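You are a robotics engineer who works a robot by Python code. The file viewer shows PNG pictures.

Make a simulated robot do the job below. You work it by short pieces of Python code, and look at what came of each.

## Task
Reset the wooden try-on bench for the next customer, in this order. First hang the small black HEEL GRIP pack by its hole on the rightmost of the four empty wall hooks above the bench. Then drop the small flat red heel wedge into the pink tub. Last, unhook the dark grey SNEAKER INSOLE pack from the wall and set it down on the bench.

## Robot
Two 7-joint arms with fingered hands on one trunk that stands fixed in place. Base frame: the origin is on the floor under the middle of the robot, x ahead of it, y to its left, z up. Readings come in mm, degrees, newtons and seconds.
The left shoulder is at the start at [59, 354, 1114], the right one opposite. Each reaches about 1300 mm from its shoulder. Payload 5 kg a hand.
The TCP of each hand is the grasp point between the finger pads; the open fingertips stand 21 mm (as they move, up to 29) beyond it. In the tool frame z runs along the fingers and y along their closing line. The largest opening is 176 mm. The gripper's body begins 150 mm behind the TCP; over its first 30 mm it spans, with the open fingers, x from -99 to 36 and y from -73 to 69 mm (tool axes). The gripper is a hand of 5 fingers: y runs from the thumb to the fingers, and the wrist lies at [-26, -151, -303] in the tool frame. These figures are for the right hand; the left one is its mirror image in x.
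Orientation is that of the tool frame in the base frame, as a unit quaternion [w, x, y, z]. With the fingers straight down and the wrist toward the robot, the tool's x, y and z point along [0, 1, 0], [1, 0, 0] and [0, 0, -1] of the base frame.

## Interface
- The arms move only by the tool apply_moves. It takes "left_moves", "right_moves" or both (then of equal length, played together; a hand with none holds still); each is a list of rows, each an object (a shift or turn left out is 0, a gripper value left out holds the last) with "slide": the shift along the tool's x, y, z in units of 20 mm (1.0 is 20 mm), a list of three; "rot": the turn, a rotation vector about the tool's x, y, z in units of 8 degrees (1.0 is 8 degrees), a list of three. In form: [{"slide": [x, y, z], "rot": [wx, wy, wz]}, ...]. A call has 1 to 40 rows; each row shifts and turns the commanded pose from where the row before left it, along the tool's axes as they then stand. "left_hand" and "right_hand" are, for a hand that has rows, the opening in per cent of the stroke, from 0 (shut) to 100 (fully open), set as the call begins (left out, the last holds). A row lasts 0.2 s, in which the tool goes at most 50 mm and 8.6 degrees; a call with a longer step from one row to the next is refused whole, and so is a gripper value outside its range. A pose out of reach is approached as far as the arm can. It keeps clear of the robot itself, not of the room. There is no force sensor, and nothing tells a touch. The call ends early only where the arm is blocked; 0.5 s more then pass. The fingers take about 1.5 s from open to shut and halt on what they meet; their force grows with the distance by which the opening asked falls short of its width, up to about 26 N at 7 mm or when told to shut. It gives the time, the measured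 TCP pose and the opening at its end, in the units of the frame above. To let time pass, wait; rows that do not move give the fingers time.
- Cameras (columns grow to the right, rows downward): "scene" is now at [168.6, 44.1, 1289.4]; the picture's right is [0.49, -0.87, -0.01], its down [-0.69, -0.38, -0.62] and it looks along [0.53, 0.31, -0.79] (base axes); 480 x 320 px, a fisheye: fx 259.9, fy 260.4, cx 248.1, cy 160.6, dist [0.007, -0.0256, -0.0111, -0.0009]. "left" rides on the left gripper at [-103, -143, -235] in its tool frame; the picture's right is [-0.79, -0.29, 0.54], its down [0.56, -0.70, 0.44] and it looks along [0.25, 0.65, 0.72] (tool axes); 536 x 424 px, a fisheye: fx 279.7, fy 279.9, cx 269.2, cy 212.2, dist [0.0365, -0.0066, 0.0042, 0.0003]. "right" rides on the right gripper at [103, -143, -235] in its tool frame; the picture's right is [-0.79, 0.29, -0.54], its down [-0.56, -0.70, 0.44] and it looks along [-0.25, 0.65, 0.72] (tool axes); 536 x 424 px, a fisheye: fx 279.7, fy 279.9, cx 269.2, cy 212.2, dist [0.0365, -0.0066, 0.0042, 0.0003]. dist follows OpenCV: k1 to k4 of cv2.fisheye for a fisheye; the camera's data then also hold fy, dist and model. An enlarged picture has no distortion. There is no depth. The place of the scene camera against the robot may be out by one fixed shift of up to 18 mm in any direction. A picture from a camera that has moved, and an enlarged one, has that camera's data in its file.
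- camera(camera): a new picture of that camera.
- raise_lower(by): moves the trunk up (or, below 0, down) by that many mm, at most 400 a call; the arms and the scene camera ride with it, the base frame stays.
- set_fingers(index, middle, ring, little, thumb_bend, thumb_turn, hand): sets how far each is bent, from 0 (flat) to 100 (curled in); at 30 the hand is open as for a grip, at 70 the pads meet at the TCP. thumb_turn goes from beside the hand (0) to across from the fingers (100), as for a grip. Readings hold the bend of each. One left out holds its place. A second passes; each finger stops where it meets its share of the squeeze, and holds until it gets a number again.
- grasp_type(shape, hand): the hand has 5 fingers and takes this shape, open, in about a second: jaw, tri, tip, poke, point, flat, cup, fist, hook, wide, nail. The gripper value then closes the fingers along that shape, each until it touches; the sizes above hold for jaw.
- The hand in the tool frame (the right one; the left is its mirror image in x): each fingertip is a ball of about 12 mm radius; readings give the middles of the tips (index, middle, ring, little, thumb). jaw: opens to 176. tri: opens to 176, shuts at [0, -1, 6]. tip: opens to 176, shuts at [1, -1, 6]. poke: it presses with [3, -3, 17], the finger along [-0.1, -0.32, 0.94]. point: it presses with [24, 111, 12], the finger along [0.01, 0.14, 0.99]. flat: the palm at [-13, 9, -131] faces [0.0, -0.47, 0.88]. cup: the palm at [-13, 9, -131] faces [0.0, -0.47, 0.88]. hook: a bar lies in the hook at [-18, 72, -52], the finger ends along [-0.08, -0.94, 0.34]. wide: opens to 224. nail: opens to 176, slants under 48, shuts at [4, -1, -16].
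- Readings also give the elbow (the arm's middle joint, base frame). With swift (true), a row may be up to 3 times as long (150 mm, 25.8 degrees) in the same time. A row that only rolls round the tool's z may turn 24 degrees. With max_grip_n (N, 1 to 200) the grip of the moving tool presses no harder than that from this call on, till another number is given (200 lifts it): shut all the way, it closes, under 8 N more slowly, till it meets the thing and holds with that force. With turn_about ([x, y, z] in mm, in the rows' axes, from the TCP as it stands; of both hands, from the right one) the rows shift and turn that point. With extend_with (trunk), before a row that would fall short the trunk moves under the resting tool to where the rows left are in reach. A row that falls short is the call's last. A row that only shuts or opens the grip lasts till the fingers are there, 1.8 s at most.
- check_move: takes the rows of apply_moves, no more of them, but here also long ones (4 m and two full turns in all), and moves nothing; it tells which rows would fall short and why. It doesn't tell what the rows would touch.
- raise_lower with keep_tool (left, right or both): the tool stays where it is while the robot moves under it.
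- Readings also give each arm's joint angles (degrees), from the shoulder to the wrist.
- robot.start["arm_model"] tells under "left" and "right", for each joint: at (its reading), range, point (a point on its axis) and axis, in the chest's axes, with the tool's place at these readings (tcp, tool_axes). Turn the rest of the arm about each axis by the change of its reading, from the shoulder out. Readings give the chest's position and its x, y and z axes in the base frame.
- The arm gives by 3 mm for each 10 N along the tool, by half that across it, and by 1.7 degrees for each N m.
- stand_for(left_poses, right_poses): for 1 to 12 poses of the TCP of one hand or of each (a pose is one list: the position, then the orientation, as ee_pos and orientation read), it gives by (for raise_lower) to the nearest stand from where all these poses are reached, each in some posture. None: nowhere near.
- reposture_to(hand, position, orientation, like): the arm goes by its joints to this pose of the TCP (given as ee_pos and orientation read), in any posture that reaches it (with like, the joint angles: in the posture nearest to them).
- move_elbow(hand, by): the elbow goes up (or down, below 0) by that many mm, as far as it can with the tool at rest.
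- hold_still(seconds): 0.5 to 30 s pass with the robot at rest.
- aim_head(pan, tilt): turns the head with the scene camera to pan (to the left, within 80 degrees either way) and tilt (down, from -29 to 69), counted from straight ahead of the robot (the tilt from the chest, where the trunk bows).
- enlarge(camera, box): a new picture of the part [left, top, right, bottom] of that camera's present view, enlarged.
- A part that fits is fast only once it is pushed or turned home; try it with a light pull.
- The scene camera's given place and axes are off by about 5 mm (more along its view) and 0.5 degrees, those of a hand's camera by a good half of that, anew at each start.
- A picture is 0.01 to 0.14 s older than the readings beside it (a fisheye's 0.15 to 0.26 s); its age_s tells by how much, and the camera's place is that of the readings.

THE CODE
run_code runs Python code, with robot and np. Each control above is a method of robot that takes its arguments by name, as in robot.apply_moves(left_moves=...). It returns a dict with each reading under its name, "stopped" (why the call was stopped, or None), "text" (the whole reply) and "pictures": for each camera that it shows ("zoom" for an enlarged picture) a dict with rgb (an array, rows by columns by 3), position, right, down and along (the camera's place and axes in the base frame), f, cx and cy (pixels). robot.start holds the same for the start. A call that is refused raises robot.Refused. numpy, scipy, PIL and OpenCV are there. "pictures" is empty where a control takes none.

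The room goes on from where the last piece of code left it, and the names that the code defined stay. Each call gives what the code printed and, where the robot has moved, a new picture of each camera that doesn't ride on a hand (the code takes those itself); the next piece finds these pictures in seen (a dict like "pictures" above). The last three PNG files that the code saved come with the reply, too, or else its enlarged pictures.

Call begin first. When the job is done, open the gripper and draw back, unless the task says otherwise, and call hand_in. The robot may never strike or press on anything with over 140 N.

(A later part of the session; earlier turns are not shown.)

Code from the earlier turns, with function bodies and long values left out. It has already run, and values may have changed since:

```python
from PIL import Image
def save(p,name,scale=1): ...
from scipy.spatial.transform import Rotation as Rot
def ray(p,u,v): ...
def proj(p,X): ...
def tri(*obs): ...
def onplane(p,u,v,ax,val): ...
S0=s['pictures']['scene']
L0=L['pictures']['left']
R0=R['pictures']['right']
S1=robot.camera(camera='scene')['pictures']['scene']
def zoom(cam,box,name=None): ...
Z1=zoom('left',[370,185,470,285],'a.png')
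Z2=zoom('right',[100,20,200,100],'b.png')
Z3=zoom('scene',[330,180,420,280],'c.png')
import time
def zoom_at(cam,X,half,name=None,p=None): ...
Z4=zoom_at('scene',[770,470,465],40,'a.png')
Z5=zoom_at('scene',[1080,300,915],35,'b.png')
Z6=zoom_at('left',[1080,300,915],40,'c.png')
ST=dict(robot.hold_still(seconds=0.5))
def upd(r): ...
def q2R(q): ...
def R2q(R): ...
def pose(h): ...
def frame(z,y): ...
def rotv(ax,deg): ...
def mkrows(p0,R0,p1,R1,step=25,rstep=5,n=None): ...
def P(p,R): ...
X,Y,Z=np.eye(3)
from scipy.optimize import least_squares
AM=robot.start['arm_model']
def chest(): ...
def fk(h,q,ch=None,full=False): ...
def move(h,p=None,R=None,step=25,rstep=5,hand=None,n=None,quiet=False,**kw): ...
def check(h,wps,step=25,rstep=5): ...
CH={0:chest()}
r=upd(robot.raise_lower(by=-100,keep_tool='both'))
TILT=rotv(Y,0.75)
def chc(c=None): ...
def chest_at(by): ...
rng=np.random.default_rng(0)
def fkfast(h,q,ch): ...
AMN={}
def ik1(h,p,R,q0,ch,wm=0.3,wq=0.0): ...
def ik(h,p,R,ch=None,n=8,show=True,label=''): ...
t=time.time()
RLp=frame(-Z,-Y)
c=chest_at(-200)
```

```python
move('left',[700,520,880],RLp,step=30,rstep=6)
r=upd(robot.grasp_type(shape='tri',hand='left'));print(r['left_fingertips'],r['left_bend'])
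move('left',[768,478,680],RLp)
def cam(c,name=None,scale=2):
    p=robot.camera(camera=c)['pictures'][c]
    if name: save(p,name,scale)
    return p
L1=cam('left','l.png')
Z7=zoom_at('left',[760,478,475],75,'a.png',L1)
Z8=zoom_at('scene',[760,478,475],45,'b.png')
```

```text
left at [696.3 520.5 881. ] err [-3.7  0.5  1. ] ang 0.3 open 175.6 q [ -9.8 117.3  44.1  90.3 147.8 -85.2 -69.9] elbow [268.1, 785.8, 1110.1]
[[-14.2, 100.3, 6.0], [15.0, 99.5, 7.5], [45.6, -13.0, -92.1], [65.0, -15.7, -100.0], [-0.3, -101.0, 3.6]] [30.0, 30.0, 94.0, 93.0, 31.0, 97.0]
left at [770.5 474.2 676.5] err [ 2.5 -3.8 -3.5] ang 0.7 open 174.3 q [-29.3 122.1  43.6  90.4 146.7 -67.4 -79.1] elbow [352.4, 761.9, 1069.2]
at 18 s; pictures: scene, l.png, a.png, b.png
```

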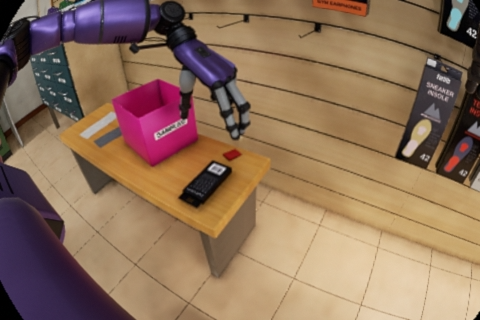

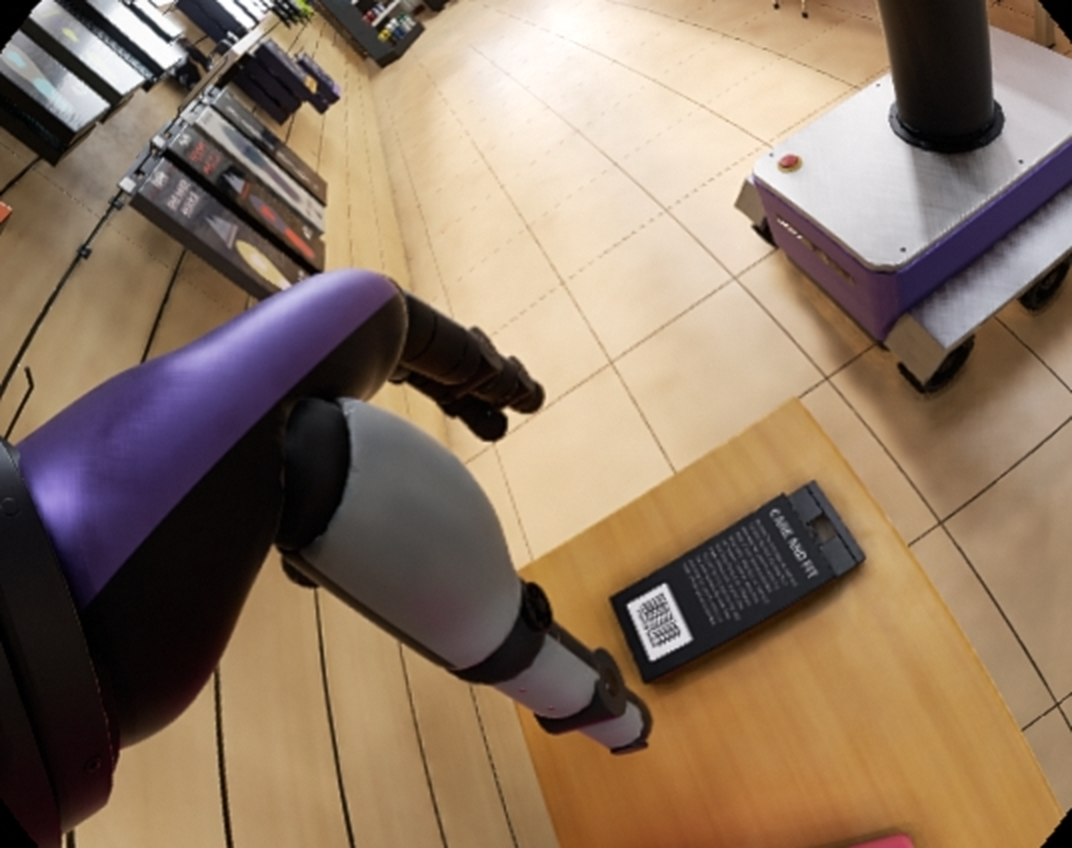

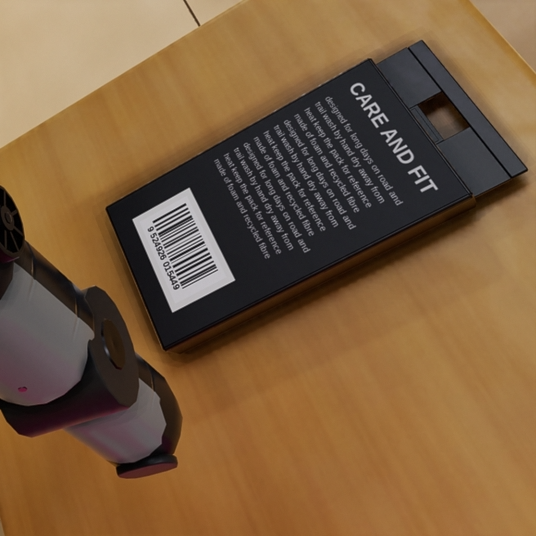

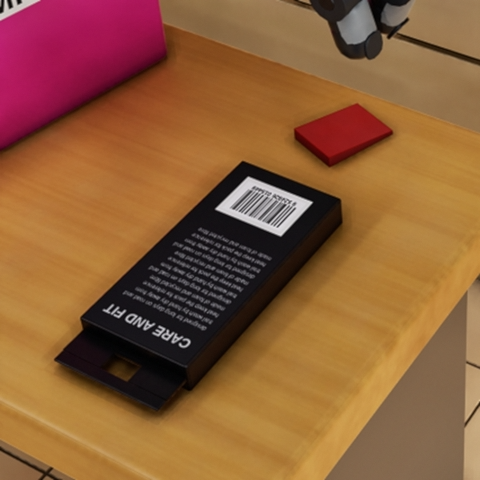

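```python
obs={'pfl':[(Z1,91,207),(Z7,163,349),(Z4,218,153),(Z8,243,161)],
'pfr':[(Z1,191,148),(Z7,106,205),(Z4,312,193),(Z8,341,199)],
'pnl':[(Z1,241,394),(Z7,471,193),(Z4,80,313),(Z8,81,318)],
'pnr':[(Z1,359,333),(Z7,371,58),(Z4,182,362),(Z8,186,368)],
'tl':[(Z1,272,435),(Z7,527,169),(Z4,57,352),(Z8,54,359)],
'tr':[(Z1,391,375),(Z7,421,40),(Z4,157,401),(Z8,159,408)],
'hole':[(Z1,313,386),(Z7,442,116),(Z4,120,362),(Z8,123,368)]}
for k,o in obs.items(): print(k,tri(*o[:2]),tri(*o),tri(*o[2:]))
Z9=zoom_at('scene',[893,487,470],14,'a.png')
Z10=zoom_at('scene',[640,470,475],20,'b.png')
Z11=zoom_at('left',[635,478,475],25,'c.png')
```

```text
pfl (array([816.6, 519. , 489.3]), [0.8, 0.8]) (array([814.6, 520.1, 487.1]), [3.8, 2.2, 3.8, 2.2]) (array([813.3, 522.2, 484.4]), [0.8, 0.8])
pfr (array([817.6, 436.3, 485. ]), [1.5, 1.5]) (array([814.6, 438.1, 486.7]), [3.8, 1.0, 3.1, 1.5]) (array([810.7, 437.7, 488.1]), [0.8, 0.8])
pnl (array([648.7, 517.7, 482. ]), [0.8, 0.8]) (array([644.8, 520.2, 484.1]), [4.6, 3.9, 5.0, 3.3]) (array([642.2, 523.4, 481.9]), [0.8, 0.8])
pnr (array([648.3, 436.6, 479.6]), [1.4, 1.4]) (array([645.4, 439. , 482.3]), [4.0, 2.3, 2.9, 3.0]) (array([639.1, 436.8, 488.3]), [0.1, 0.1])
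tl (array([621. , 516.9, 468.7]), [0.4, 0.4]) (array([617. , 519.9, 473.1]), [4.1, 4.7, 5.1, 3.5]) (array([614.2, 523.1, 471.3]), [0.8, 0.8])
tr (array([620.9, 436.5, 465.7]), [0.8, 0.8]) (array([618. , 440.1, 472.2]), [3.5, 3.2, 3.6, 2.3]) (array([613. , 439.1, 476.7]), [0.8, 0.8])
hole (array([636.4, 477.1, 467.3]), [0.4, 0.4]) (array([632.9, 479.9, 470.8]), [3.8, 3.9, 4.8, 2.7]) (array([628.3, 480.2, 473. ]), [1.2, 1.2])
at 18 s; pictures: a.png, b.png, c.png
```

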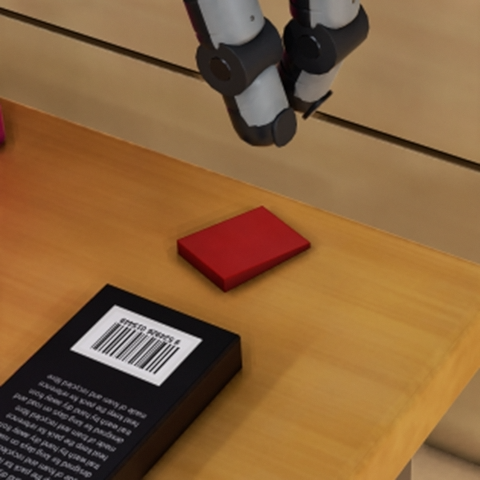

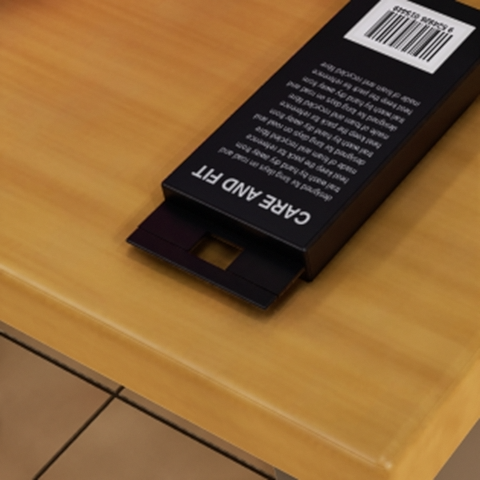

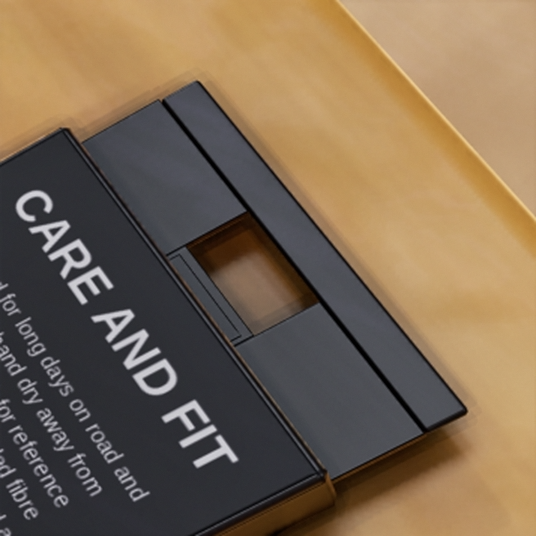

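```python
for z in(Z1,Z6,Z7,Z11,L0,L1): z['cam']='left'
for z in(Z2,R0): z['cam']='right'
for z in(Z3,Z4,Z5,Z8,Z9,Z10,S0,S1): z['cam']='scene'
_zoom=zoom
def zoom(c,box,name=None):
    z=_zoom(c,box,name);z['cam']=c;return z
def cam(c,name=None,scale=2):
    p=robot.camera(camera=c)['pictures'][c];p['cam']=c
    if name: save(p,name,scale)
    return p
CAL={'left':np.zeros(6),'right':np.zeros(6),'scene':np.zeros(9)}
def corr(p,cal=None):
    c=(cal or CAL)[p['cam']];R=np.column_stack([p['right'],p['down'],p['along']])
    q={k:v for k,v in p.items()}
    q['position']=np.array(p['position'])+R@c[:3]+(c[6:9] if len(c)>6 else 0)
    R2=R@Rot.from_rotvec(np.radians(c[3:6])).as_matrix()
    q['right'],q['down'],q['along']=R2.T
    return q
def T(*o): return tri(*[(corr(p),u,v) for p,u,v in o])
def ba(obs,extra=None):
    keys=list(obs);X0=np.array([T(*obs[k])[0] for k in keys])
    def un(x): return {'left':x[:6],'right':x[6:12],'scene':x[12:21]},x[21:].reshape(-1,3)
    sig=np.array([3,3,3,.3,.3,.3]*2+[4,4,6,.5,.5,.5,9,9,9])
    def f(x):
        cal,Xs=un(x);r=list(x[:21]/sig);cache={}
        for k,Xp in zip(keys,Xs):
            for p,u,v in obs[k]:
                if id(p) not in cache: cache[id(p)]=corr(p,cal)
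                r+=list((proj(cache[id(p)],Xp)-[u,v])/(0.7+p['f']*0.0012))
        if extra: r+=list(extra(dict(zip(keys,Xs))))
        return np.array(r)
    s=least_squares(f,np.concatenate([CAL['left'],CAL['right'],CAL['scene'],X0.ravel()]),loss='soft_l1')
    cal,Xs=un(s.x);CAL.update(cal)
    for k in cal: print(k,np.round(cal[k],2).tolist())
    for k,Xp in zip(keys,Xs): print(k,Xp,T(*obs[k])[1])
    return dict(zip(keys,Xs))
obs['tip']=[(Z2,167,350),(Z5,175,300),(Z6,316,336)]
obs['bend']=[(Z2,191,361),(Z5,181,306),(Z6,306,347)]
obs['base']=[(Z2,428,254),(Z5,274,205),(Z6,147,273)]
obs['w1']=[(Z1,40,101),(Z4,320,89),(Z8,357,103),(Z9,262,206)]
obs['w2']=[(Z1,94,86),(Z4,355,119),(Z8,393,131),(Z9,311,243)]
obs['w3']=[(Z1,110,144),(Z4,297,147),(Z8,330,158),(Z9,225,279)]
obs['w4']=[(Z1,54,158),(Z4,263,117),(Z8,294,128),(Z9,177,240)]
obs['w3b']=[(Z1,111,148),(Z4,297,154),(Z8,330,166),(Z9,225,292)]
obs['pfrb']=[(Z4,312,211),(Z8,342,222),(Z9,242,368)]
obs['ear']=[(Z2,316,147),(Z5,258,134),(Z6,293,108)]
def extra(D):
    zs=np.array([D[k][2] for k in('pfl','pfr','pnl','pnr')])
    return list((zs-zs.mean())/0.5)+[(D['base'][2]-D['bend'][2])/2]
PT=ba(obs,extra)
```

```text
left [0.68, -0.66, 0.8, -0.28, 0.02, 0.01]
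right [0.94, -0.16, -1.2, 0.4, 0.15, 0.07]
scene [0.46, 1.5, 0.85, 0.35, 0.28, -0.04, -1.68, -3.91, -9.7]
pfl [821.4 517.9 473.2] [0.5, 0.4, 0.2, 0.1]
pfr [820.7 434.8 473.3] [0.5, 0.6, 0.3, 0.3]
pnl [648.  517.7 473.1] [0.8, 0.2, 0.5, 0.5]
pnr [647.7 435.9 473. ] [0.3, 1.0, 1.2, 0.6]
tl [620.  517.1 462.1] [0.3, 0.7, 0.4, 0.5]
tr [620.4 436.8 461.7] [1.0, 0.6, 0.6, 0.7]
hole [635.8 476.8 460.1] [0.1, 0.4, 0.6, 0.4]
tip [1007.3  298.2  913.7] [0.5, 0.8, 0.5]
bend [1021.7  298.   903.4] [0.5, 0.3, 0.3]
base [1203.4  297.9  903.4] [1.1, 0.2, 1.0]
w1 [938.6 496.2 454.9] [0.3, 0.7, 0.3, 0.1]
w2 [923.8 455.  454. ] [0.2, 1.1, 0.3, 0.7]
w3 [867.6 475.6 460.2] [0.9, 0.2, 0.6, 0.7]
w4 [882.1 516.3 461.4] [0.5, 0.6, 0.5, 0.3]
w3b [868.1 476.1 451.4] [0.3, 0.2, 0.5, 0.2]
pfrb [826.5 438.9 446. ] [0.4, 0.4, 0.5]
ear [1034.7  272.4 1005.8] [0.1, 0.2, 0.1]
at 18 s; pictures: none, as the robot has not moved
```

```python
def grip(h,pct,n=1,**kw):
    r=upd(robot.apply_moves(**{h+'_moves':[{'slide':[0,0,0],'rot':[0,0,0]}]*n,h+'_hand':pct},**kw))
    print(h,'open',ST[h+'_opening'],ST[h+'_fingertips'],ST[h+'_bend']);return r
def tips(h):
    p,R=pose(h);return np.array(ST[h+'_fingertips'])@R.T+p
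grip('left',46);grip('left',64)
move('left',[778,476.6,540],RLp,step=20)
move('left',[778,476.6,520],RLp,step=10)
print(tips('left'))
L2=cam('left','l.png')
Z12=zoom_at('scene',[778,476,500],45,'b.png')
```

```text
left open 77.8 [[-14.2, 51.1, 6.9], [14.7, 50.9, 5.9], [43.7, -12.0, -97.7], [63.5, -14.6, -109.4], [-0.1, -51.5, 5.4]] [53.0, 53.0, 95.0, 96.0, 52.0, 100.0]
left open 109.4 [[-14.3, 68.7, 6.5], [14.8, 69.4, 7.3], [44.1, -13.0, -97.3], [63.7, -14.5, -108.0], [0.0, -69.9, 4.9]] [44.0, 44.0, 95.0, 96.0, 46.0, 100.0]
left at [777.6 478.  540.3] err [-0.4  1.4  0.3] ang 0.3 open 109.5 q [-41.  122.7  43.   89.  146.7 -58.4 -87.1] elbow [383.7, 761.8, 1022.8]
left at [779.2 476.  521.5] err [ 1.2 -0.6  1.5] ang 0.2 open 109.5 q [-42.8 122.8  43.2  88.9 146.5 -56.8 -88. ] elbow [384.4, 757.5, 1014.3]
[[764.8 407.3 515.1]
 [793.9 406.6 514.4]
 [823.1 489.1 618.9]
 [842.7 490.6 629.6]
 [779.3 545.9 516.5]]
at 24 s; pictures: scene, l.png, b.png
```

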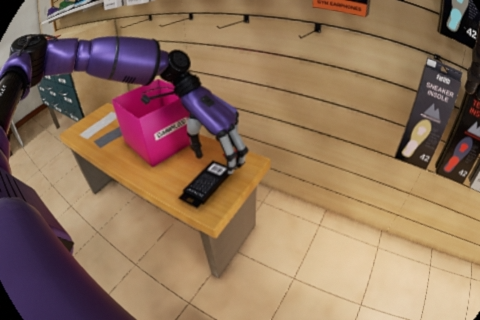

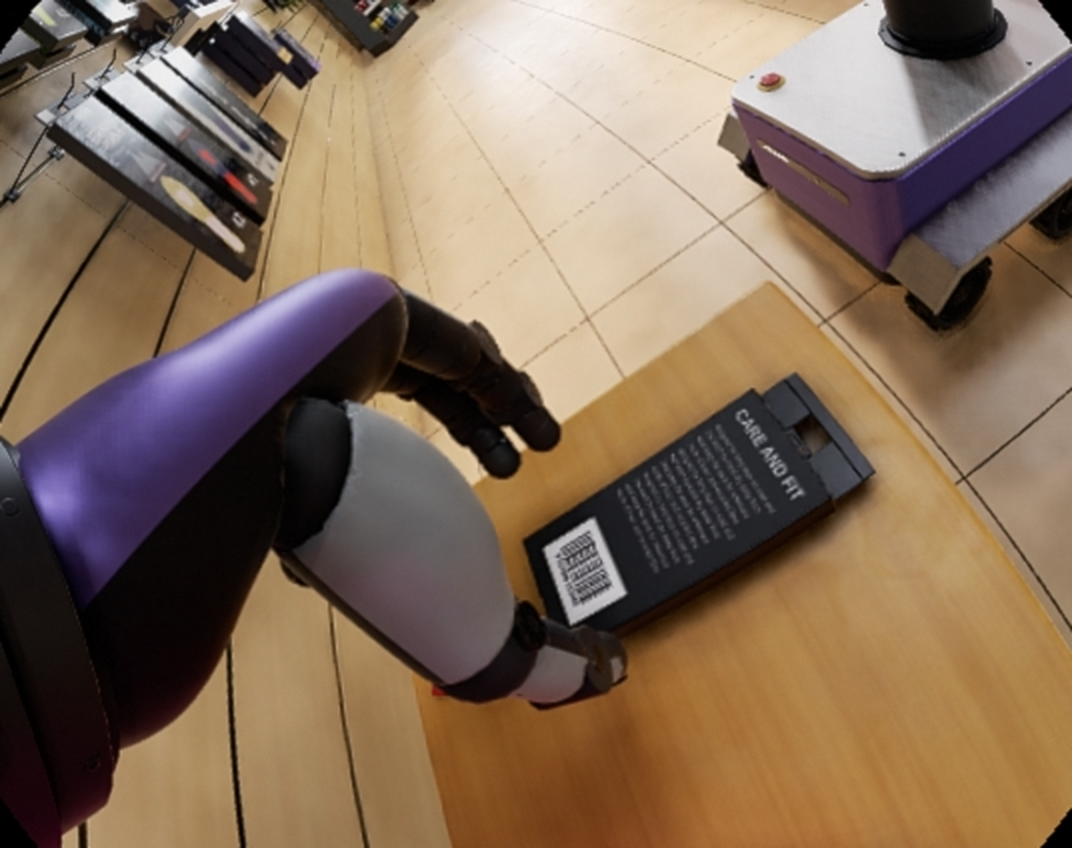

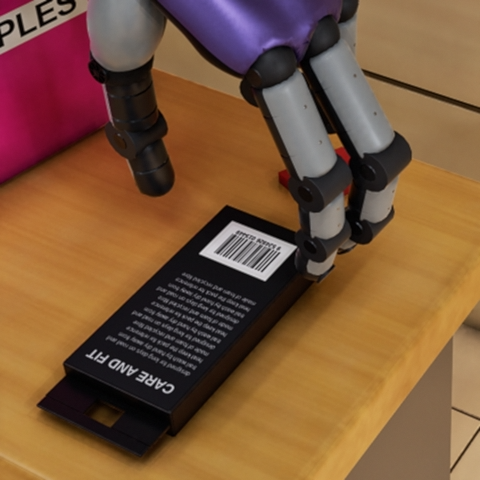

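```python
from PIL import ImageDraw
def overlay(p,pts,name,scale=2,r=None):
    im=Image.fromarray(p['rgb'].astype('uint8'));im=im.resize((im.width*scale,im.height*scale),Image.LANCZOS);d=ImageDraw.Draw(im);c=corr(p)
    for Xp in pts:
        rad=0
        if len(Xp)==4: rad=Xp[3]*p['f']/np.linalg.norm(np.array(Xp[:3])-c['position'])*scale
        u,v=(proj(c,Xp[:3])+.5)*scale;rad=max(rad,2)
        d.ellipse([u-rad,v-rad,u+rad,v+rad],outline=(0,255,0))
    im.save(name)
pp=[PT[k] for k in('pfl','pfr','pnl','pnr','tl','tr','hole')]+[list(t)+[12] for t in tips('left')[[0,1,4]]]
overlay(Z12,pp,'a.png')
Z13=zoom('left',[230,170,450,390]);overlay(Z13,pp,'b.png')
```

```text
at 24 s; pictures: a.png, b.png
```

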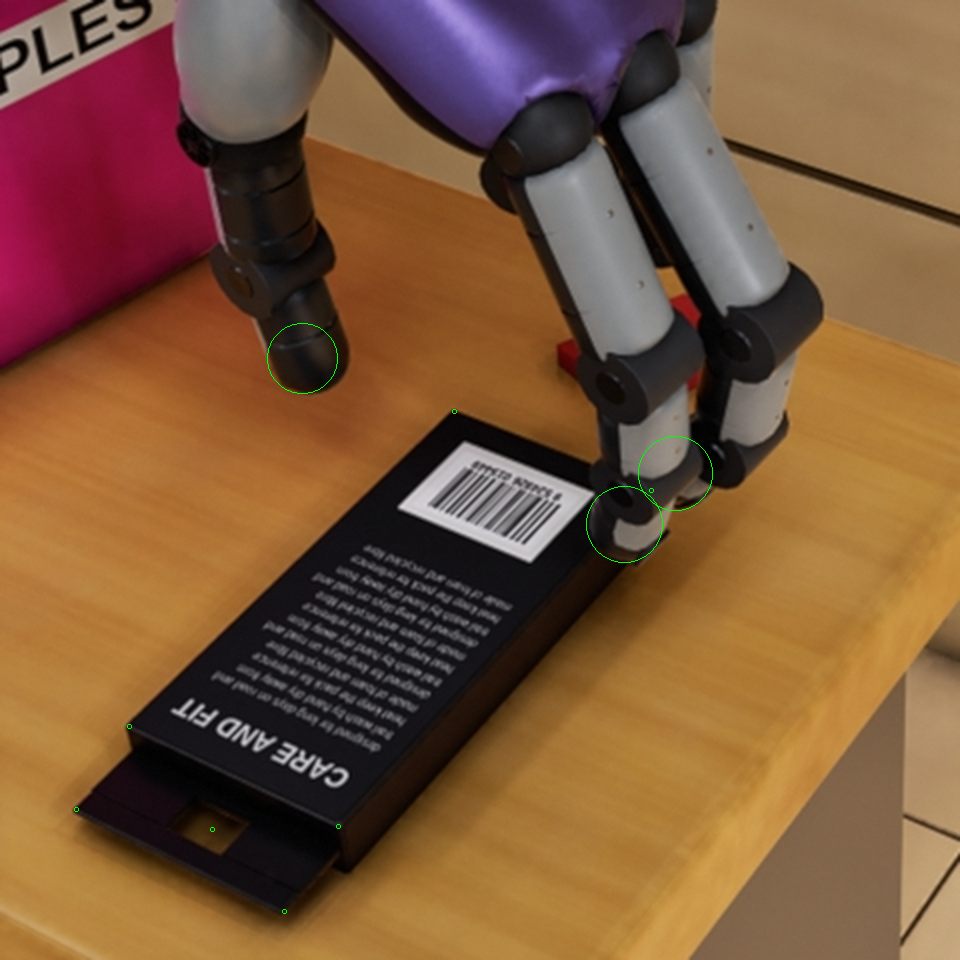

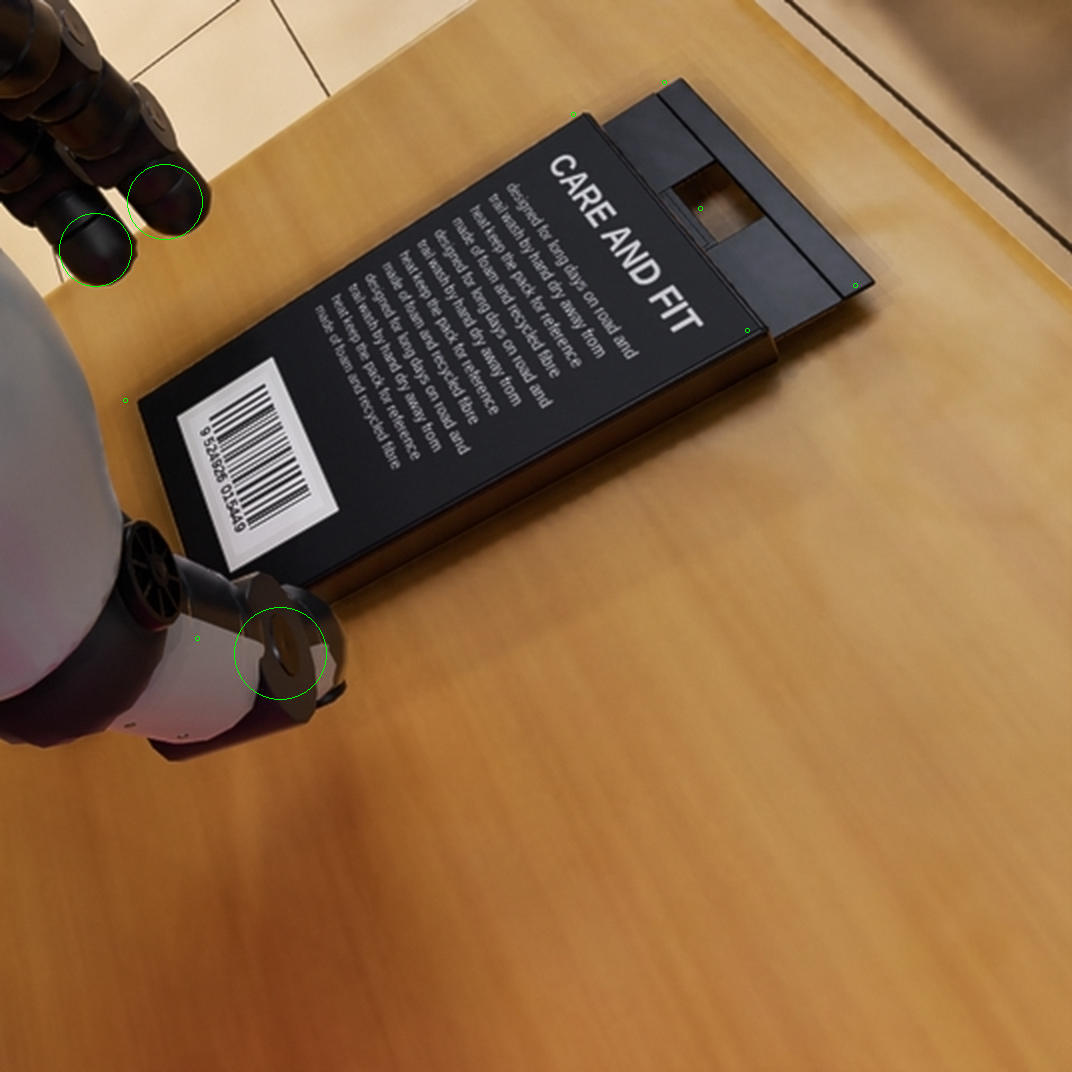

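```python
h2=lambda u,v:(u/2-.25,v/2-.25)
obs['pfr'].append((Z13,*h2(137,401)));obs['pnr'].append((Z13,*h2(587,112)));obs['pnl'].append((Z13,*h2(768,331)))
obs['tr'].append((Z13,*h2(682,77)));obs['tl'].append((Z13,*h2(874,286)));obs['hole'].append((Z13,*h2(718,202)))
PT=ba(obs,extra)
pp=[PT[k] for k in('pfl','pfr','pnl','pnr','tl','tr','hole')]+[list(t)+[12] for t in tips('left')[[0,1,4]]]
overlay(Z13,pp,'b.png')
```

```text
left [-7.12, -0.62, 11.47, -0.51, 0.98, -0.47]
right [2.44, -0.49, 0.91, 0.2, 0.2, 0.05]
scene [1.06, 1.49, 1.42, 0.23, 0.2, -0.36, 0.59, -7.12, -12.92]
pfl [822.3 513.9 467.8] [0.4, 0.9, 0.3, 0.3]
pfr [821.5 431.4 467.7] [0.7, 0.6, 0.7, 0.9, 2.0]
pnl [648.8 513.3 467.7] [0.8, 1.1, 0.6, 0.9, 0.4]
pnr [648.9 431.3 467.6] [0.5, 0.7, 1.2, 0.8, 0.8]
tl [620.8 512.5 456.5] [0.4, 1.3, 0.6, 0.9, 0.1]
tr [621.  432.  457.5] [0.9, 1.2, 0.8, 0.7, 1.4]
hole [636.2 472.1 455.9] [0.2, 1.3, 0.7, 0.4, 1.0]
tip [1015.5  299.6  906.4] [0.6, 1.2, 1.0]
bend [1030.   299.2  895.9] [0.4, 0.6, 0.2]
base [1214.8  299.2  894.8] [0.7, 0.8, 0.1]
w1 [937.2 492.  451.4] [0.2, 0.5, 0.4, 0.2]
w2 [922.8 450.9 450.6] [0.3, 0.9, 0.3, 0.7]
w3 [867.1 471.4 456.4] [1.1, 0.1, 0.5, 0.7]
w4 [881.2 512.1 457.5] [0.8, 0.7, 0.6, 0.3]
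w3b [867.4 471.9 447.7] [0.5, 0.2, 0.5, 0.2]
pfrb [825.8 434.2 442.9] [0.5, 0.4, 0.5]
ear [1045.6  274.6  998.8] [0.2, 0.4, 0.3]
at 24 s; pictures: b.png
```

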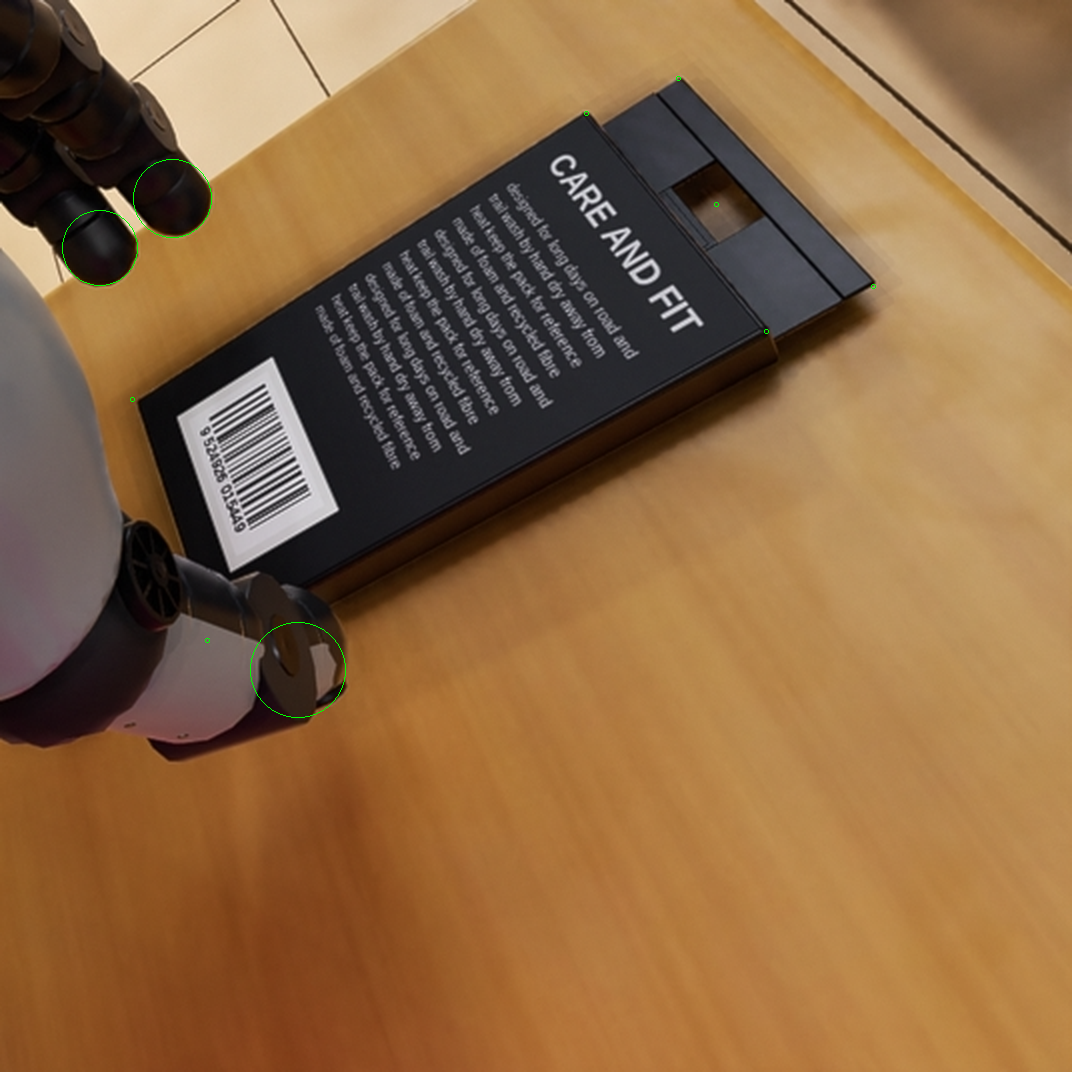

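```python
FIX=[(Z13,*h2(169,196),tips('left')[0]),(Z13,*h2(100,247),tips('left')[1]),(Z12,*h2(311,353),tips('left')[4])]
def ba(obs,extra=None,show=True):
    keys=list(obs);X0=np.array([T(*obs[k])[0] for k in keys])
    gk=lambda p:(p['cam'],)+tuple(np.round(p['position'],0))+tuple(np.round(p['along'],2))
    groups=sorted({gk(p) for k in keys for p,u,v in obs[k]});gi={g:i for i,g in enumerate(groups)};G=len(groups)
    pics={id(p):p for k in keys for p,u,v in obs[k]};pg={i:gi[gk(p)] for i,p in pics.items()}
    def un(x): return {'left':x[:6],'right':x[6:12],'scene':x[12:21]},x[21:21+6*G].reshape(-1,6),x[21+6*G:].reshape(-1,3)
    sig=np.array([2.5,2.5,3,.3,.3,.3]*2+[3,3,6,.5,.5,.5,9,9,9]+[1,1,1,.15,.15,.15]*G)
    def f(x):
        cal,gs,Xs=un(x);r=list(x[:21+6*G]/sig);cache={}
        for i,p in pics.items():
            c=cal[p['cam']].copy();c[:6]+=gs[pg[i]];cache[i]=corr(p,{p['cam']:c})
        for k,Xp in zip(keys,Xs):
            for p,u,v in obs[k]: r+=list((proj(cache[id(p)],Xp)-[u,v])/(0.7+p['f']*0.0008))
        for p,u,v,Xp in FIX: r+=list((proj(corr(p,cal),Xp)-[u,v])/(1.2*p['f']/np.linalg.norm(Xp-p['position'])))
        if extra: r+=list(extra(dict(zip(keys,Xs))))
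        return np.array(r)
    s=least_squares(f,np.concatenate([np.zeros(21+6*G),X0.ravel()]))
    cal,gs,Xs=un(s.x);CAL.update(cal)
    print('cost',s.cost,len(s.fun)-len(s.x))
    for k in cal: print(k,np.round(cal[k],2).tolist())
    if show:
        for g,v in zip(groups,gs): print(g[0],np.array(g[1:4]),np.round(v,2).tolist())
    for k,Xp in zip(keys,Xs): print(k,Xp,T(*obs[k])[1])
    return dict(zip(keys,Xs))
PT=ba(obs,extra)
```

```text
cost 14.894328504895668 98
left [-1.09, 0.07, 0.61, -0.37, 0.1, -0.11]
right [0.49, 0.15, -1.45, 0.3, 0.15, 0.04]
scene [0.18, 0.61, 1.07, -0.07, 0.21, 0.03, -0.7, -2.24, -5.72]
left [ 414.  589. 1304.] [0.01, 0.11, 0.38, -0.05, 0.0, 0.08]
left [670. 616. 912.] [0.69, -0.29, -1.0, -0.01, 0.16, -0.14]
left [676. 621. 756.] [-0.47, 0.11, 0.69, -0.02, -0.08, 0.03]
right [ 674.   76. 1212.] [0.08, 0.02, -0.16, 0.07, 0.04, 0.01]
scene [ 179.   51. 1308.] [0.13, -0.16, -0.1, 0.08, 0.07, 0.03]
scene [ 262.   51. 1097.] [0.23, 0.09, 0.19, -0.04, 0.07, -0.01]
pfl [820.7 519.5 470.9] [0.8, 2.7, 2.6, 1.2]
pfr [820.3 436.1 470.9] [1.4, 2.3, 2.1, 1.0, 1.2]
pnl [646.5 519.1 470.9] [2.2, 2.9, 2.4, 1.5, 1.4]
pnr [646.5 436.6 470.9] [1.6, 2.0, 1.3, 1.6, 1.3]
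tl [618.6 518.4 460.2] [1.6, 3.2, 2.5, 1.7, 0.8]
tr [618.5 437.7 461. ] [1.3, 2.9, 1.5, 1.2, 1.8]
hole [634.  477.8 459.4] [1.2, 3.3, 2.6, 1.2, 1.5]
tip [1008.7  299.4  911.6] [0.2, 1.9, 2.0]
bend [1023.2  299.1  901.3] [0.5, 1.7, 1.4]
base [1206.4  299.2  900.7] [1.3, 1.7, 2.7]
w1 [938.7 497.6 450.4] [2.4, 2.5, 0.5, 0.4]
w2 [923.8 456.2 449.8] [2.2, 2.8, 0.4, 0.6]
w3 [867.2 476.9 456.5] [1.1, 1.8, 0.3, 0.7]
w4 [881.8 517.8 457.5] [1.5, 2.2, 0.7, 0.4]
w3b [867.7 477.4 447.6] [1.7, 1.7, 0.4, 0.4]
pfrb [828.4 441.8 439.6] [0.3, 0.4, 0.3]
ear [1036.6  273.6 1004.1] [0.7, 1.5, 1.5]
at 24 s; pictures: none, as the robot has not moved
```

```python
move('left',[778,477.7,482],RLp,step=12)
move('left',[778,477.7,469],RLp,step=6)
print(tips('left'))
grip('left',0,max_grip_n=12)
upd(robot.hold_still(seconds=0.6));print(pose('left')[0],ST['left_opening'],tips('left'))
Z14=zoom('left',[230,150,450,370],'a.png')
Z15=zoom_at('scene',[768,476,480],40,'b.png')
```

```text
left at [778.5 478.7 489.1] err [0.5 1.  7.1] ang 2.7 open 108.7 q [-44.6 124.4  42.1  88.8 144.5 -54.1 -86.8] elbow [400.2, 752.6, 1008.3]
left at [782.9 480.2 487.4] err [ 4.9  2.5 18.4] ang 4.3 open 113.5 q [-44.3 125.   41.5  89.4 143.  -52.6 -86.1] elbow [400.9, 750.0, 1013.6]
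[[769.1 412.1 475.6]
 [798.3 411.6 475.2]
 [825.6 486.2 586. ]
 [845.  487.  597.1]
 [780.5 551.7 488.2]]
left open 37.0 [[-15.5, 8.7, 7.4], [15.7, 9.6, 7.5], [43.2, -12.4, -102.1], [63.2, -14.2, -112.7], [-2.9, -69.2, 4.6]] [70.0, 70.0, 97.0, 98.0, 55.0, 99.0]
[783.  480.3 486.6] 36.0 [[767.6 472.  478.5]
 [798.2 471.9 479.3]
 [824.9 485.6 592.4]
 [845.4 485.9 602.5]
 [779.4 549.6 486.8]]
at 31 s; pictures: scene, a.png, b.png
```

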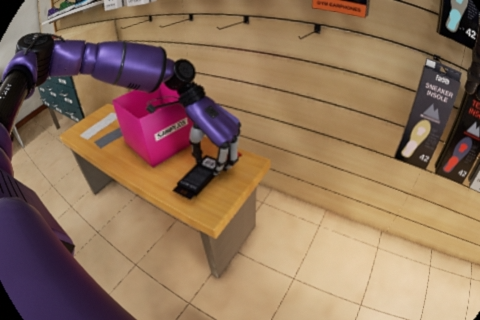

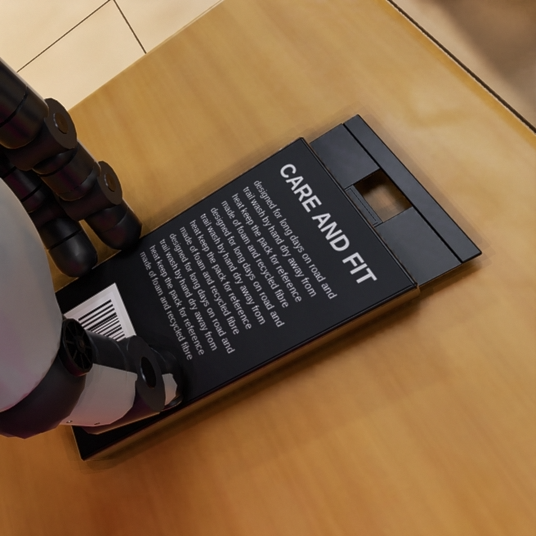

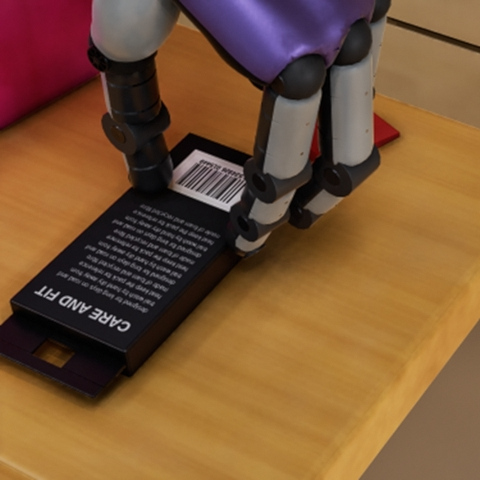

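```python
r=upd(robot.hold_still(seconds=0.5));print(r['text'])
za=zoom('scene',[90,60,250,200],'a.png')
zb=zoom('scene',[0,0,240,200],'b.png')
L3=cam('left','l.png')
print(check('left',[([778,477.7,469],RLp)])['text'])
```

```text
clock: 31.9
left_ee_pos: [783.0, 480.3, 486.6]
left_orientation: [-0.033, 0.999, 0.005, 0.005]
left_opening: 36.0
left_shape: tri
left_bend: [70.0, 71.0, 98.0, 99.0, 55.0, 99.0]
left_fingertips: [[-15.5, 8.7, 7.4], [15.1, 9.0, 6.8], [42.8, -12.3, -104.8], [63.4, -13.0, -114.7], [-2.9, -69.2, 4.6]]
left_joint angles: [-44.7, 124.8, 41.9, 88.9, 143.3, -53.2, -86.3]
left_elbow: [404.3, 748.0, 1013.3]
right_ee_pos: [648.2, -147.8, 982.9]
right_orientation: [0.0, 0.707, 0.707, 0.001]
right_opening: 175.8
right_shape: jaw
right_bend: [30.0, 30.0, 30.0, 30.0, 30.0, 97.0]
right_fingertips: [[10.0, 100.3, 5.9], [-19.0, 100.1, 7.2], [-48.7, 100.7, -0.6], [-74.9, 98.3, -31.5], [0.6, -101.2, 4.7]]
right_joint angles: [130.7, 30.4, -59.0, 117.9, 84.8, -116.0, 81.9]
right_elbow: [525.3, -581.6, 1076.6]
trunk travel left (down, up): [-75.0, 726.0]
chest position: [104.9, -0.9, 918.4]
chest axes: [[0.9249, 0.0006, -0.3802], [0.0, 1.0, 0.0016], [0.3803, -0.0015, 0.9249]]
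head pan, tilt: [30.0, 40.0]
1 every row is in reach
left fingertips at the last pose, as now bent (base frame): [[757.0, 464.0, 437.0], [787.0, 463.0, 438.0], [816.0, 495.0, 547.0], [837.0, 497.0, 557.0], [771.0, 541.0, 432.0]]
every row is in reach
left fingertips at the last pose, as now bent (base frame): [[757.0, 464.0, 437.0], [787.0, 463.0, 438.0], [816.0, 495.0, 547.0], [837.0, 497.0, 557.0], [771.0, 541.0, 432.0]]
at 32 s; pictures: scene, a.png, b.png, l.png
```

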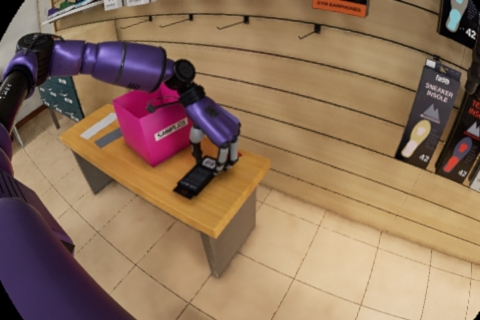

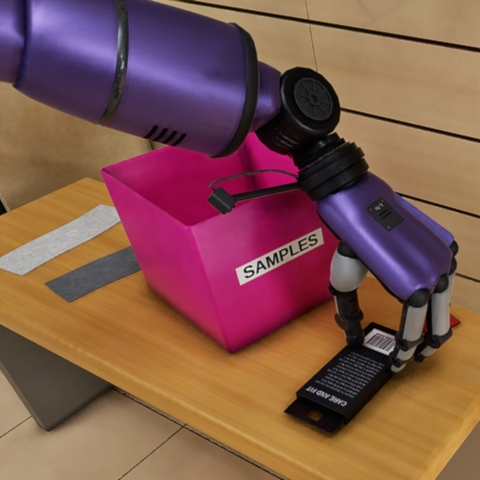

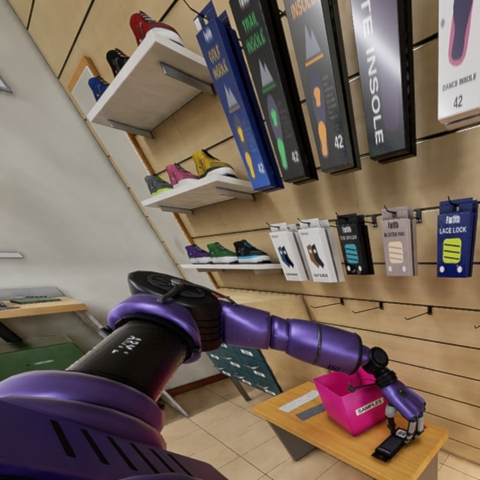

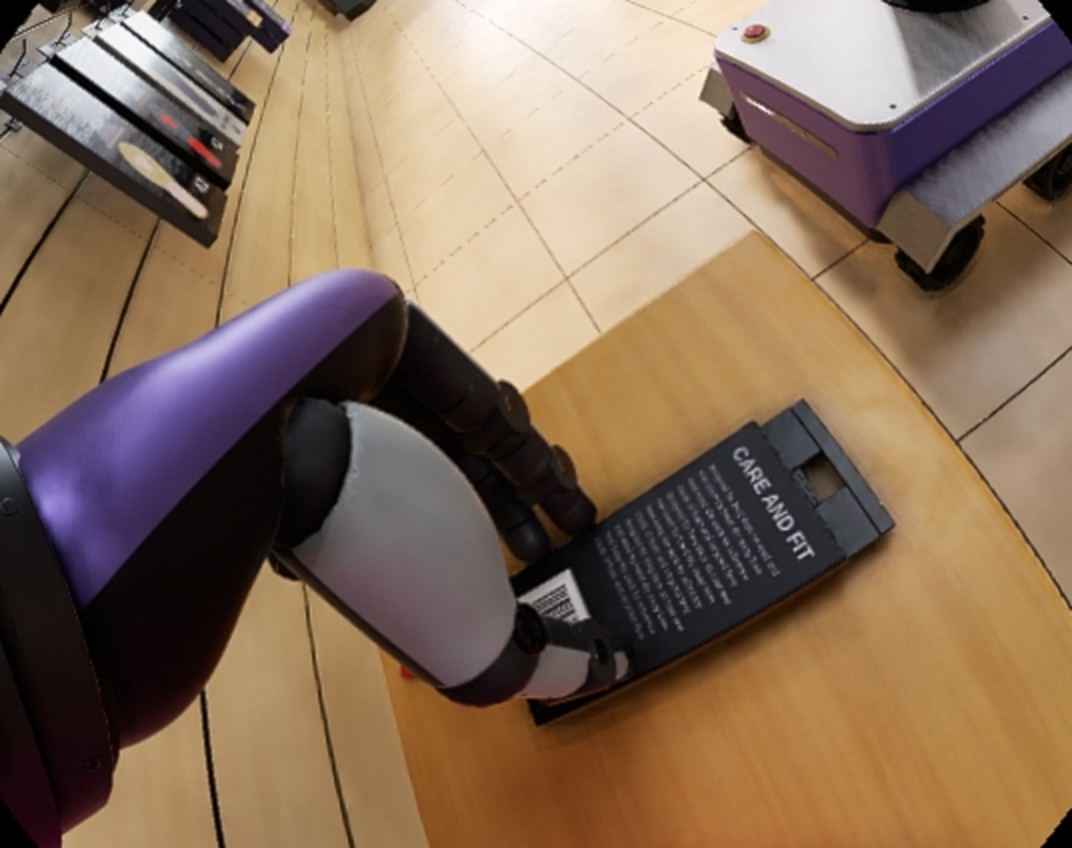

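```python
r=upd(robot.apply_moves(left_moves=[{'slide':[0,0,-0.75],'rot':[0,0,0]}]*6))
print(pose('left')[0],ST['left_orientation'])
grip('left',70)
upd(robot.hold_still(seconds=0.5));print(pose('left')[0],ST['left_orientation'],ST['chest position'])
print(robot.check_move(left_moves=[{'slide':[0,0,0],'rot':[0,0,0]}])['text']);print(tips('left'))
Z16=zoom('left',[250,170,470,390],'a.png')
Z17=zoom_at('scene',[768,500,480],45,'b.png')
```

```text
[777.  481.3 552.6] [0.021, 1.0, -0.005, 0.004]
left open 123.4 [[-15.5, 74.2, 7.2], [14.4, 74.2, 7.0], [43.3, -11.4, -97.5], [63.5, -15.8, -107.5], [0.3, -76.0, 4.8]] [42.0, 42.0, 95.0, 96.0, 42.0, 99.0]
[777.9 481.6 551.4] [0.021, 1.0, -0.005, 0.004] [109.5, -0.5, 911.6]
every row is in reach
left fingertips at the last pose, as now bent (base frame): [[761.0, 407.0, 547.0], [791.0, 407.0, 548.0], [819.0, 497.0, 648.0], [839.0, 500.0, 659.0], [777.0, 557.0, 543.0]]
[[761.7 407.3 547.2]
 [791.6 407.  547.6]
 [820.6 496.7 648.7]
 [840.7 501.3 658.7]
 [779.  557.3 543.4]]
at 36 s; pictures: scene, a.png, b.png
```

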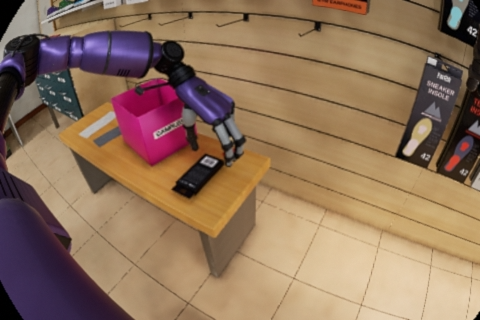

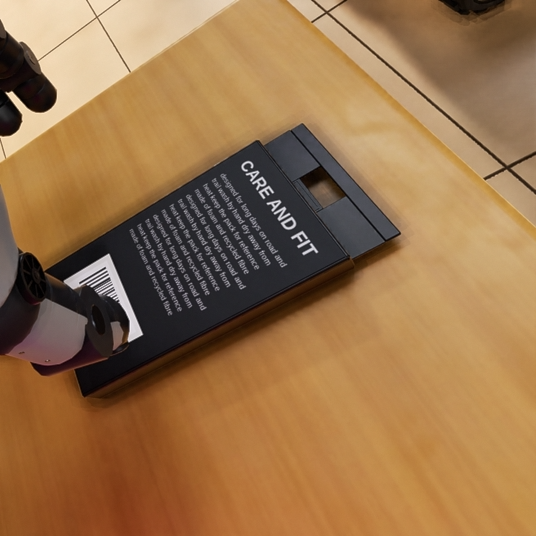

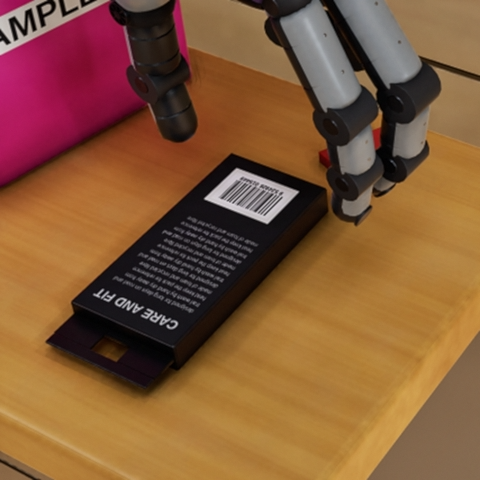

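```python
o2={'fl':[(Z16,81,398),(Z17,231,153)],'nl':[(Z16,351,258),(Z17,71,302)],'nr':[(Z16,258,140),(Z17,174,348)],'tl':[(Z16,401,233),(Z17,46,341)],'tr':[(Z16,303,123),(Z17,146,387)],'h':[(Z16,324,186),(Z17,110,349)]}
for k,o in o2.items(): print(k,T(*o),[onplane(corr(p),u,v,2,474 if k in('fl','nl','nr') else 462) for p,u,v in o])
print(onplane(corr(Z17),327,188,2,474))
```

```text
fl (array([836. , 564.3, 471.8]), [0.5, 0.5]) [array([835.5, 564.6, 474. ]), array([833.3, 562.4, 474. ])]
nl (array([661.2, 562.3, 471.7]), [0.3, 0.3]) [array([661.1, 562.9, 474. ]), array([660. , 560.3, 474. ])]
nr (array([662.4, 478.8, 471.7]), [0.4, 0.4]) [array([662.2, 480.2, 474. ]), array([661.3, 477.1, 474. ])]
tl (array([633.1, 560.2, 462.4]), [0.2, 0.2]) [array([632.8, 560.3, 462. ]), array([633.5, 560.4, 462. ])]
tr (array([634.1, 479.9, 462.6]), [0.7, 0.7]) [array([633.5, 480. , 462. ]), array([635.1, 480. , 462. ])]
h (array([648. , 520.2, 462.2]), [0.3, 0.3]) [array([647.8, 520.3, 462. ]), array([648.4, 520.3, 462. ])]
[835.2 479.3 474. ]
at 36 s; pictures: none, as the robot has not moved
```

```python
print('tub',T((S0,521/3,174/3),(L0,491/2,466/2)),T((S0,620/3,219/3),(L0,632/2,402/2)),T((S0,494/3,297/3),(L0,672/2,548/2)),T((S0,523/3,408/3),(L0,716/2,583/2)))
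Z18=zoom('scene',[105,50,225,170],'a.png')
Rr=cam('right','r.png')
print(fk('left',ST['left_joint angles'],chc(),True)[2])
```

```text
tub (array([978.9, 923.8, 658.8]), [0.5, 0.5]) (array([917.3, 669.9, 669.6]), [0.3, 0.3]) (array([691.4, 713.7, 670.9]), [1.0, 1.0]) (array([691.4, 718. , 457.7]), [1.1, 1.1])
[[ 124.6  267.7  907. ]
 [ 124.7  353.4  907.1]
 [ 193.3  481.7  942.8]
 [ 384.9  767.8 1012.5]
 [ 528.9  749.6  967.4]
 [ 800.4  643.3  852.4]
 [ 800.4  608.4  810. ]]
at 36 s; pictures: a.png, r.png
```

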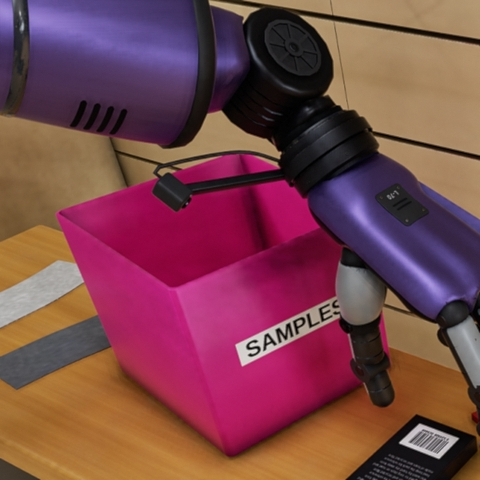

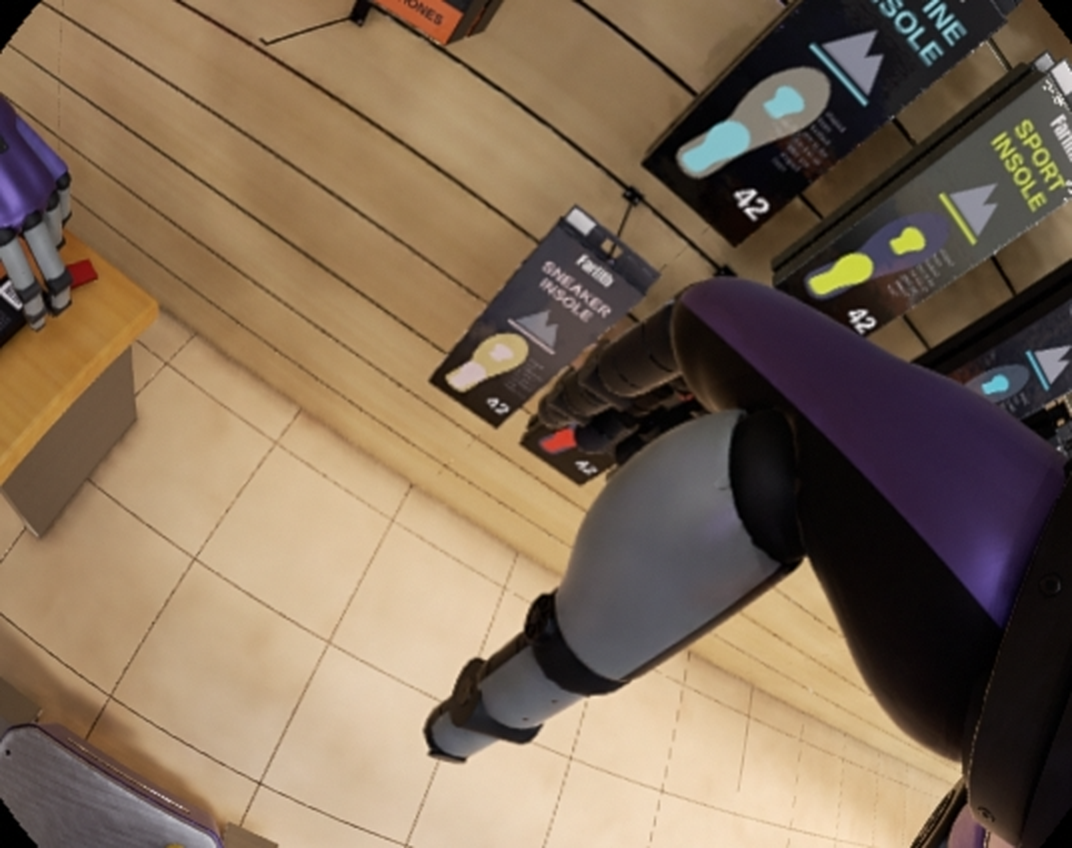

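```python
def ang(Ra,Rb): return np.degrees(np.linalg.norm(Rot.from_matrix(Ra.T@Rb).as_rotvec()))
def smove(h,p=None,R=None,tol=4,atol=1.5,**kw):
    p0,R0=pose(h);p=p0 if p is None else np.array(p,float);R=R0 if R is None else R
    r=move(h,p,R,**kw);p1,R1=pose(h)
    if r.get('stopped') or np.linalg.norm(p1-p)>tol or ang(R1,R)>atol: raise RuntimeError('off target')
    return r
RLp2=rotv(Z,0.6)@RLp
smove('left',[792,521.8,530],RLp2,step=12,rstep=2,tol=6)
smove('left',[792,521.8,502],RLp2,step=10)
print(tips('left'))
Z19=zoom('left',[230,150,450,370]);Z20=zoom_at('scene',[768,520,480],45)
pk=[[835.5,564,473],[835.5,480,473],[661,562.5,473],[662.3,479,473],[648,520.2,462]]
overlay(Z19,pk,'a.png',1);overlay(Z20,pk,'b.png',1)
```

```text
left at [791.7 520.7 530.3] err [-0.3 -1.1  0.3] ang 0.3 open 123.3 q [-41.7 121.6  43.2  84.3 147.6 -61.3 -90.6] elbow [377.8, 765.9, 1006.7]
left at [789.9 522.6 502.7] err [-2.1  0.8  0.7] ang 0.3 open 123.3 q [-44.1 122.3  42.5  83.6 148.1 -59.5 -92.3] elbow [389.3, 762.2, 1000.2]
[[775.3 448.2 495.3]
 [805.2 448.6 495.3]
 [833.5 534.1 600.1]
 [853.6 538.7 610. ]
 [789.3 598.6 498.2]]
at 38 s; pictures: scene, a.png, b.png
```

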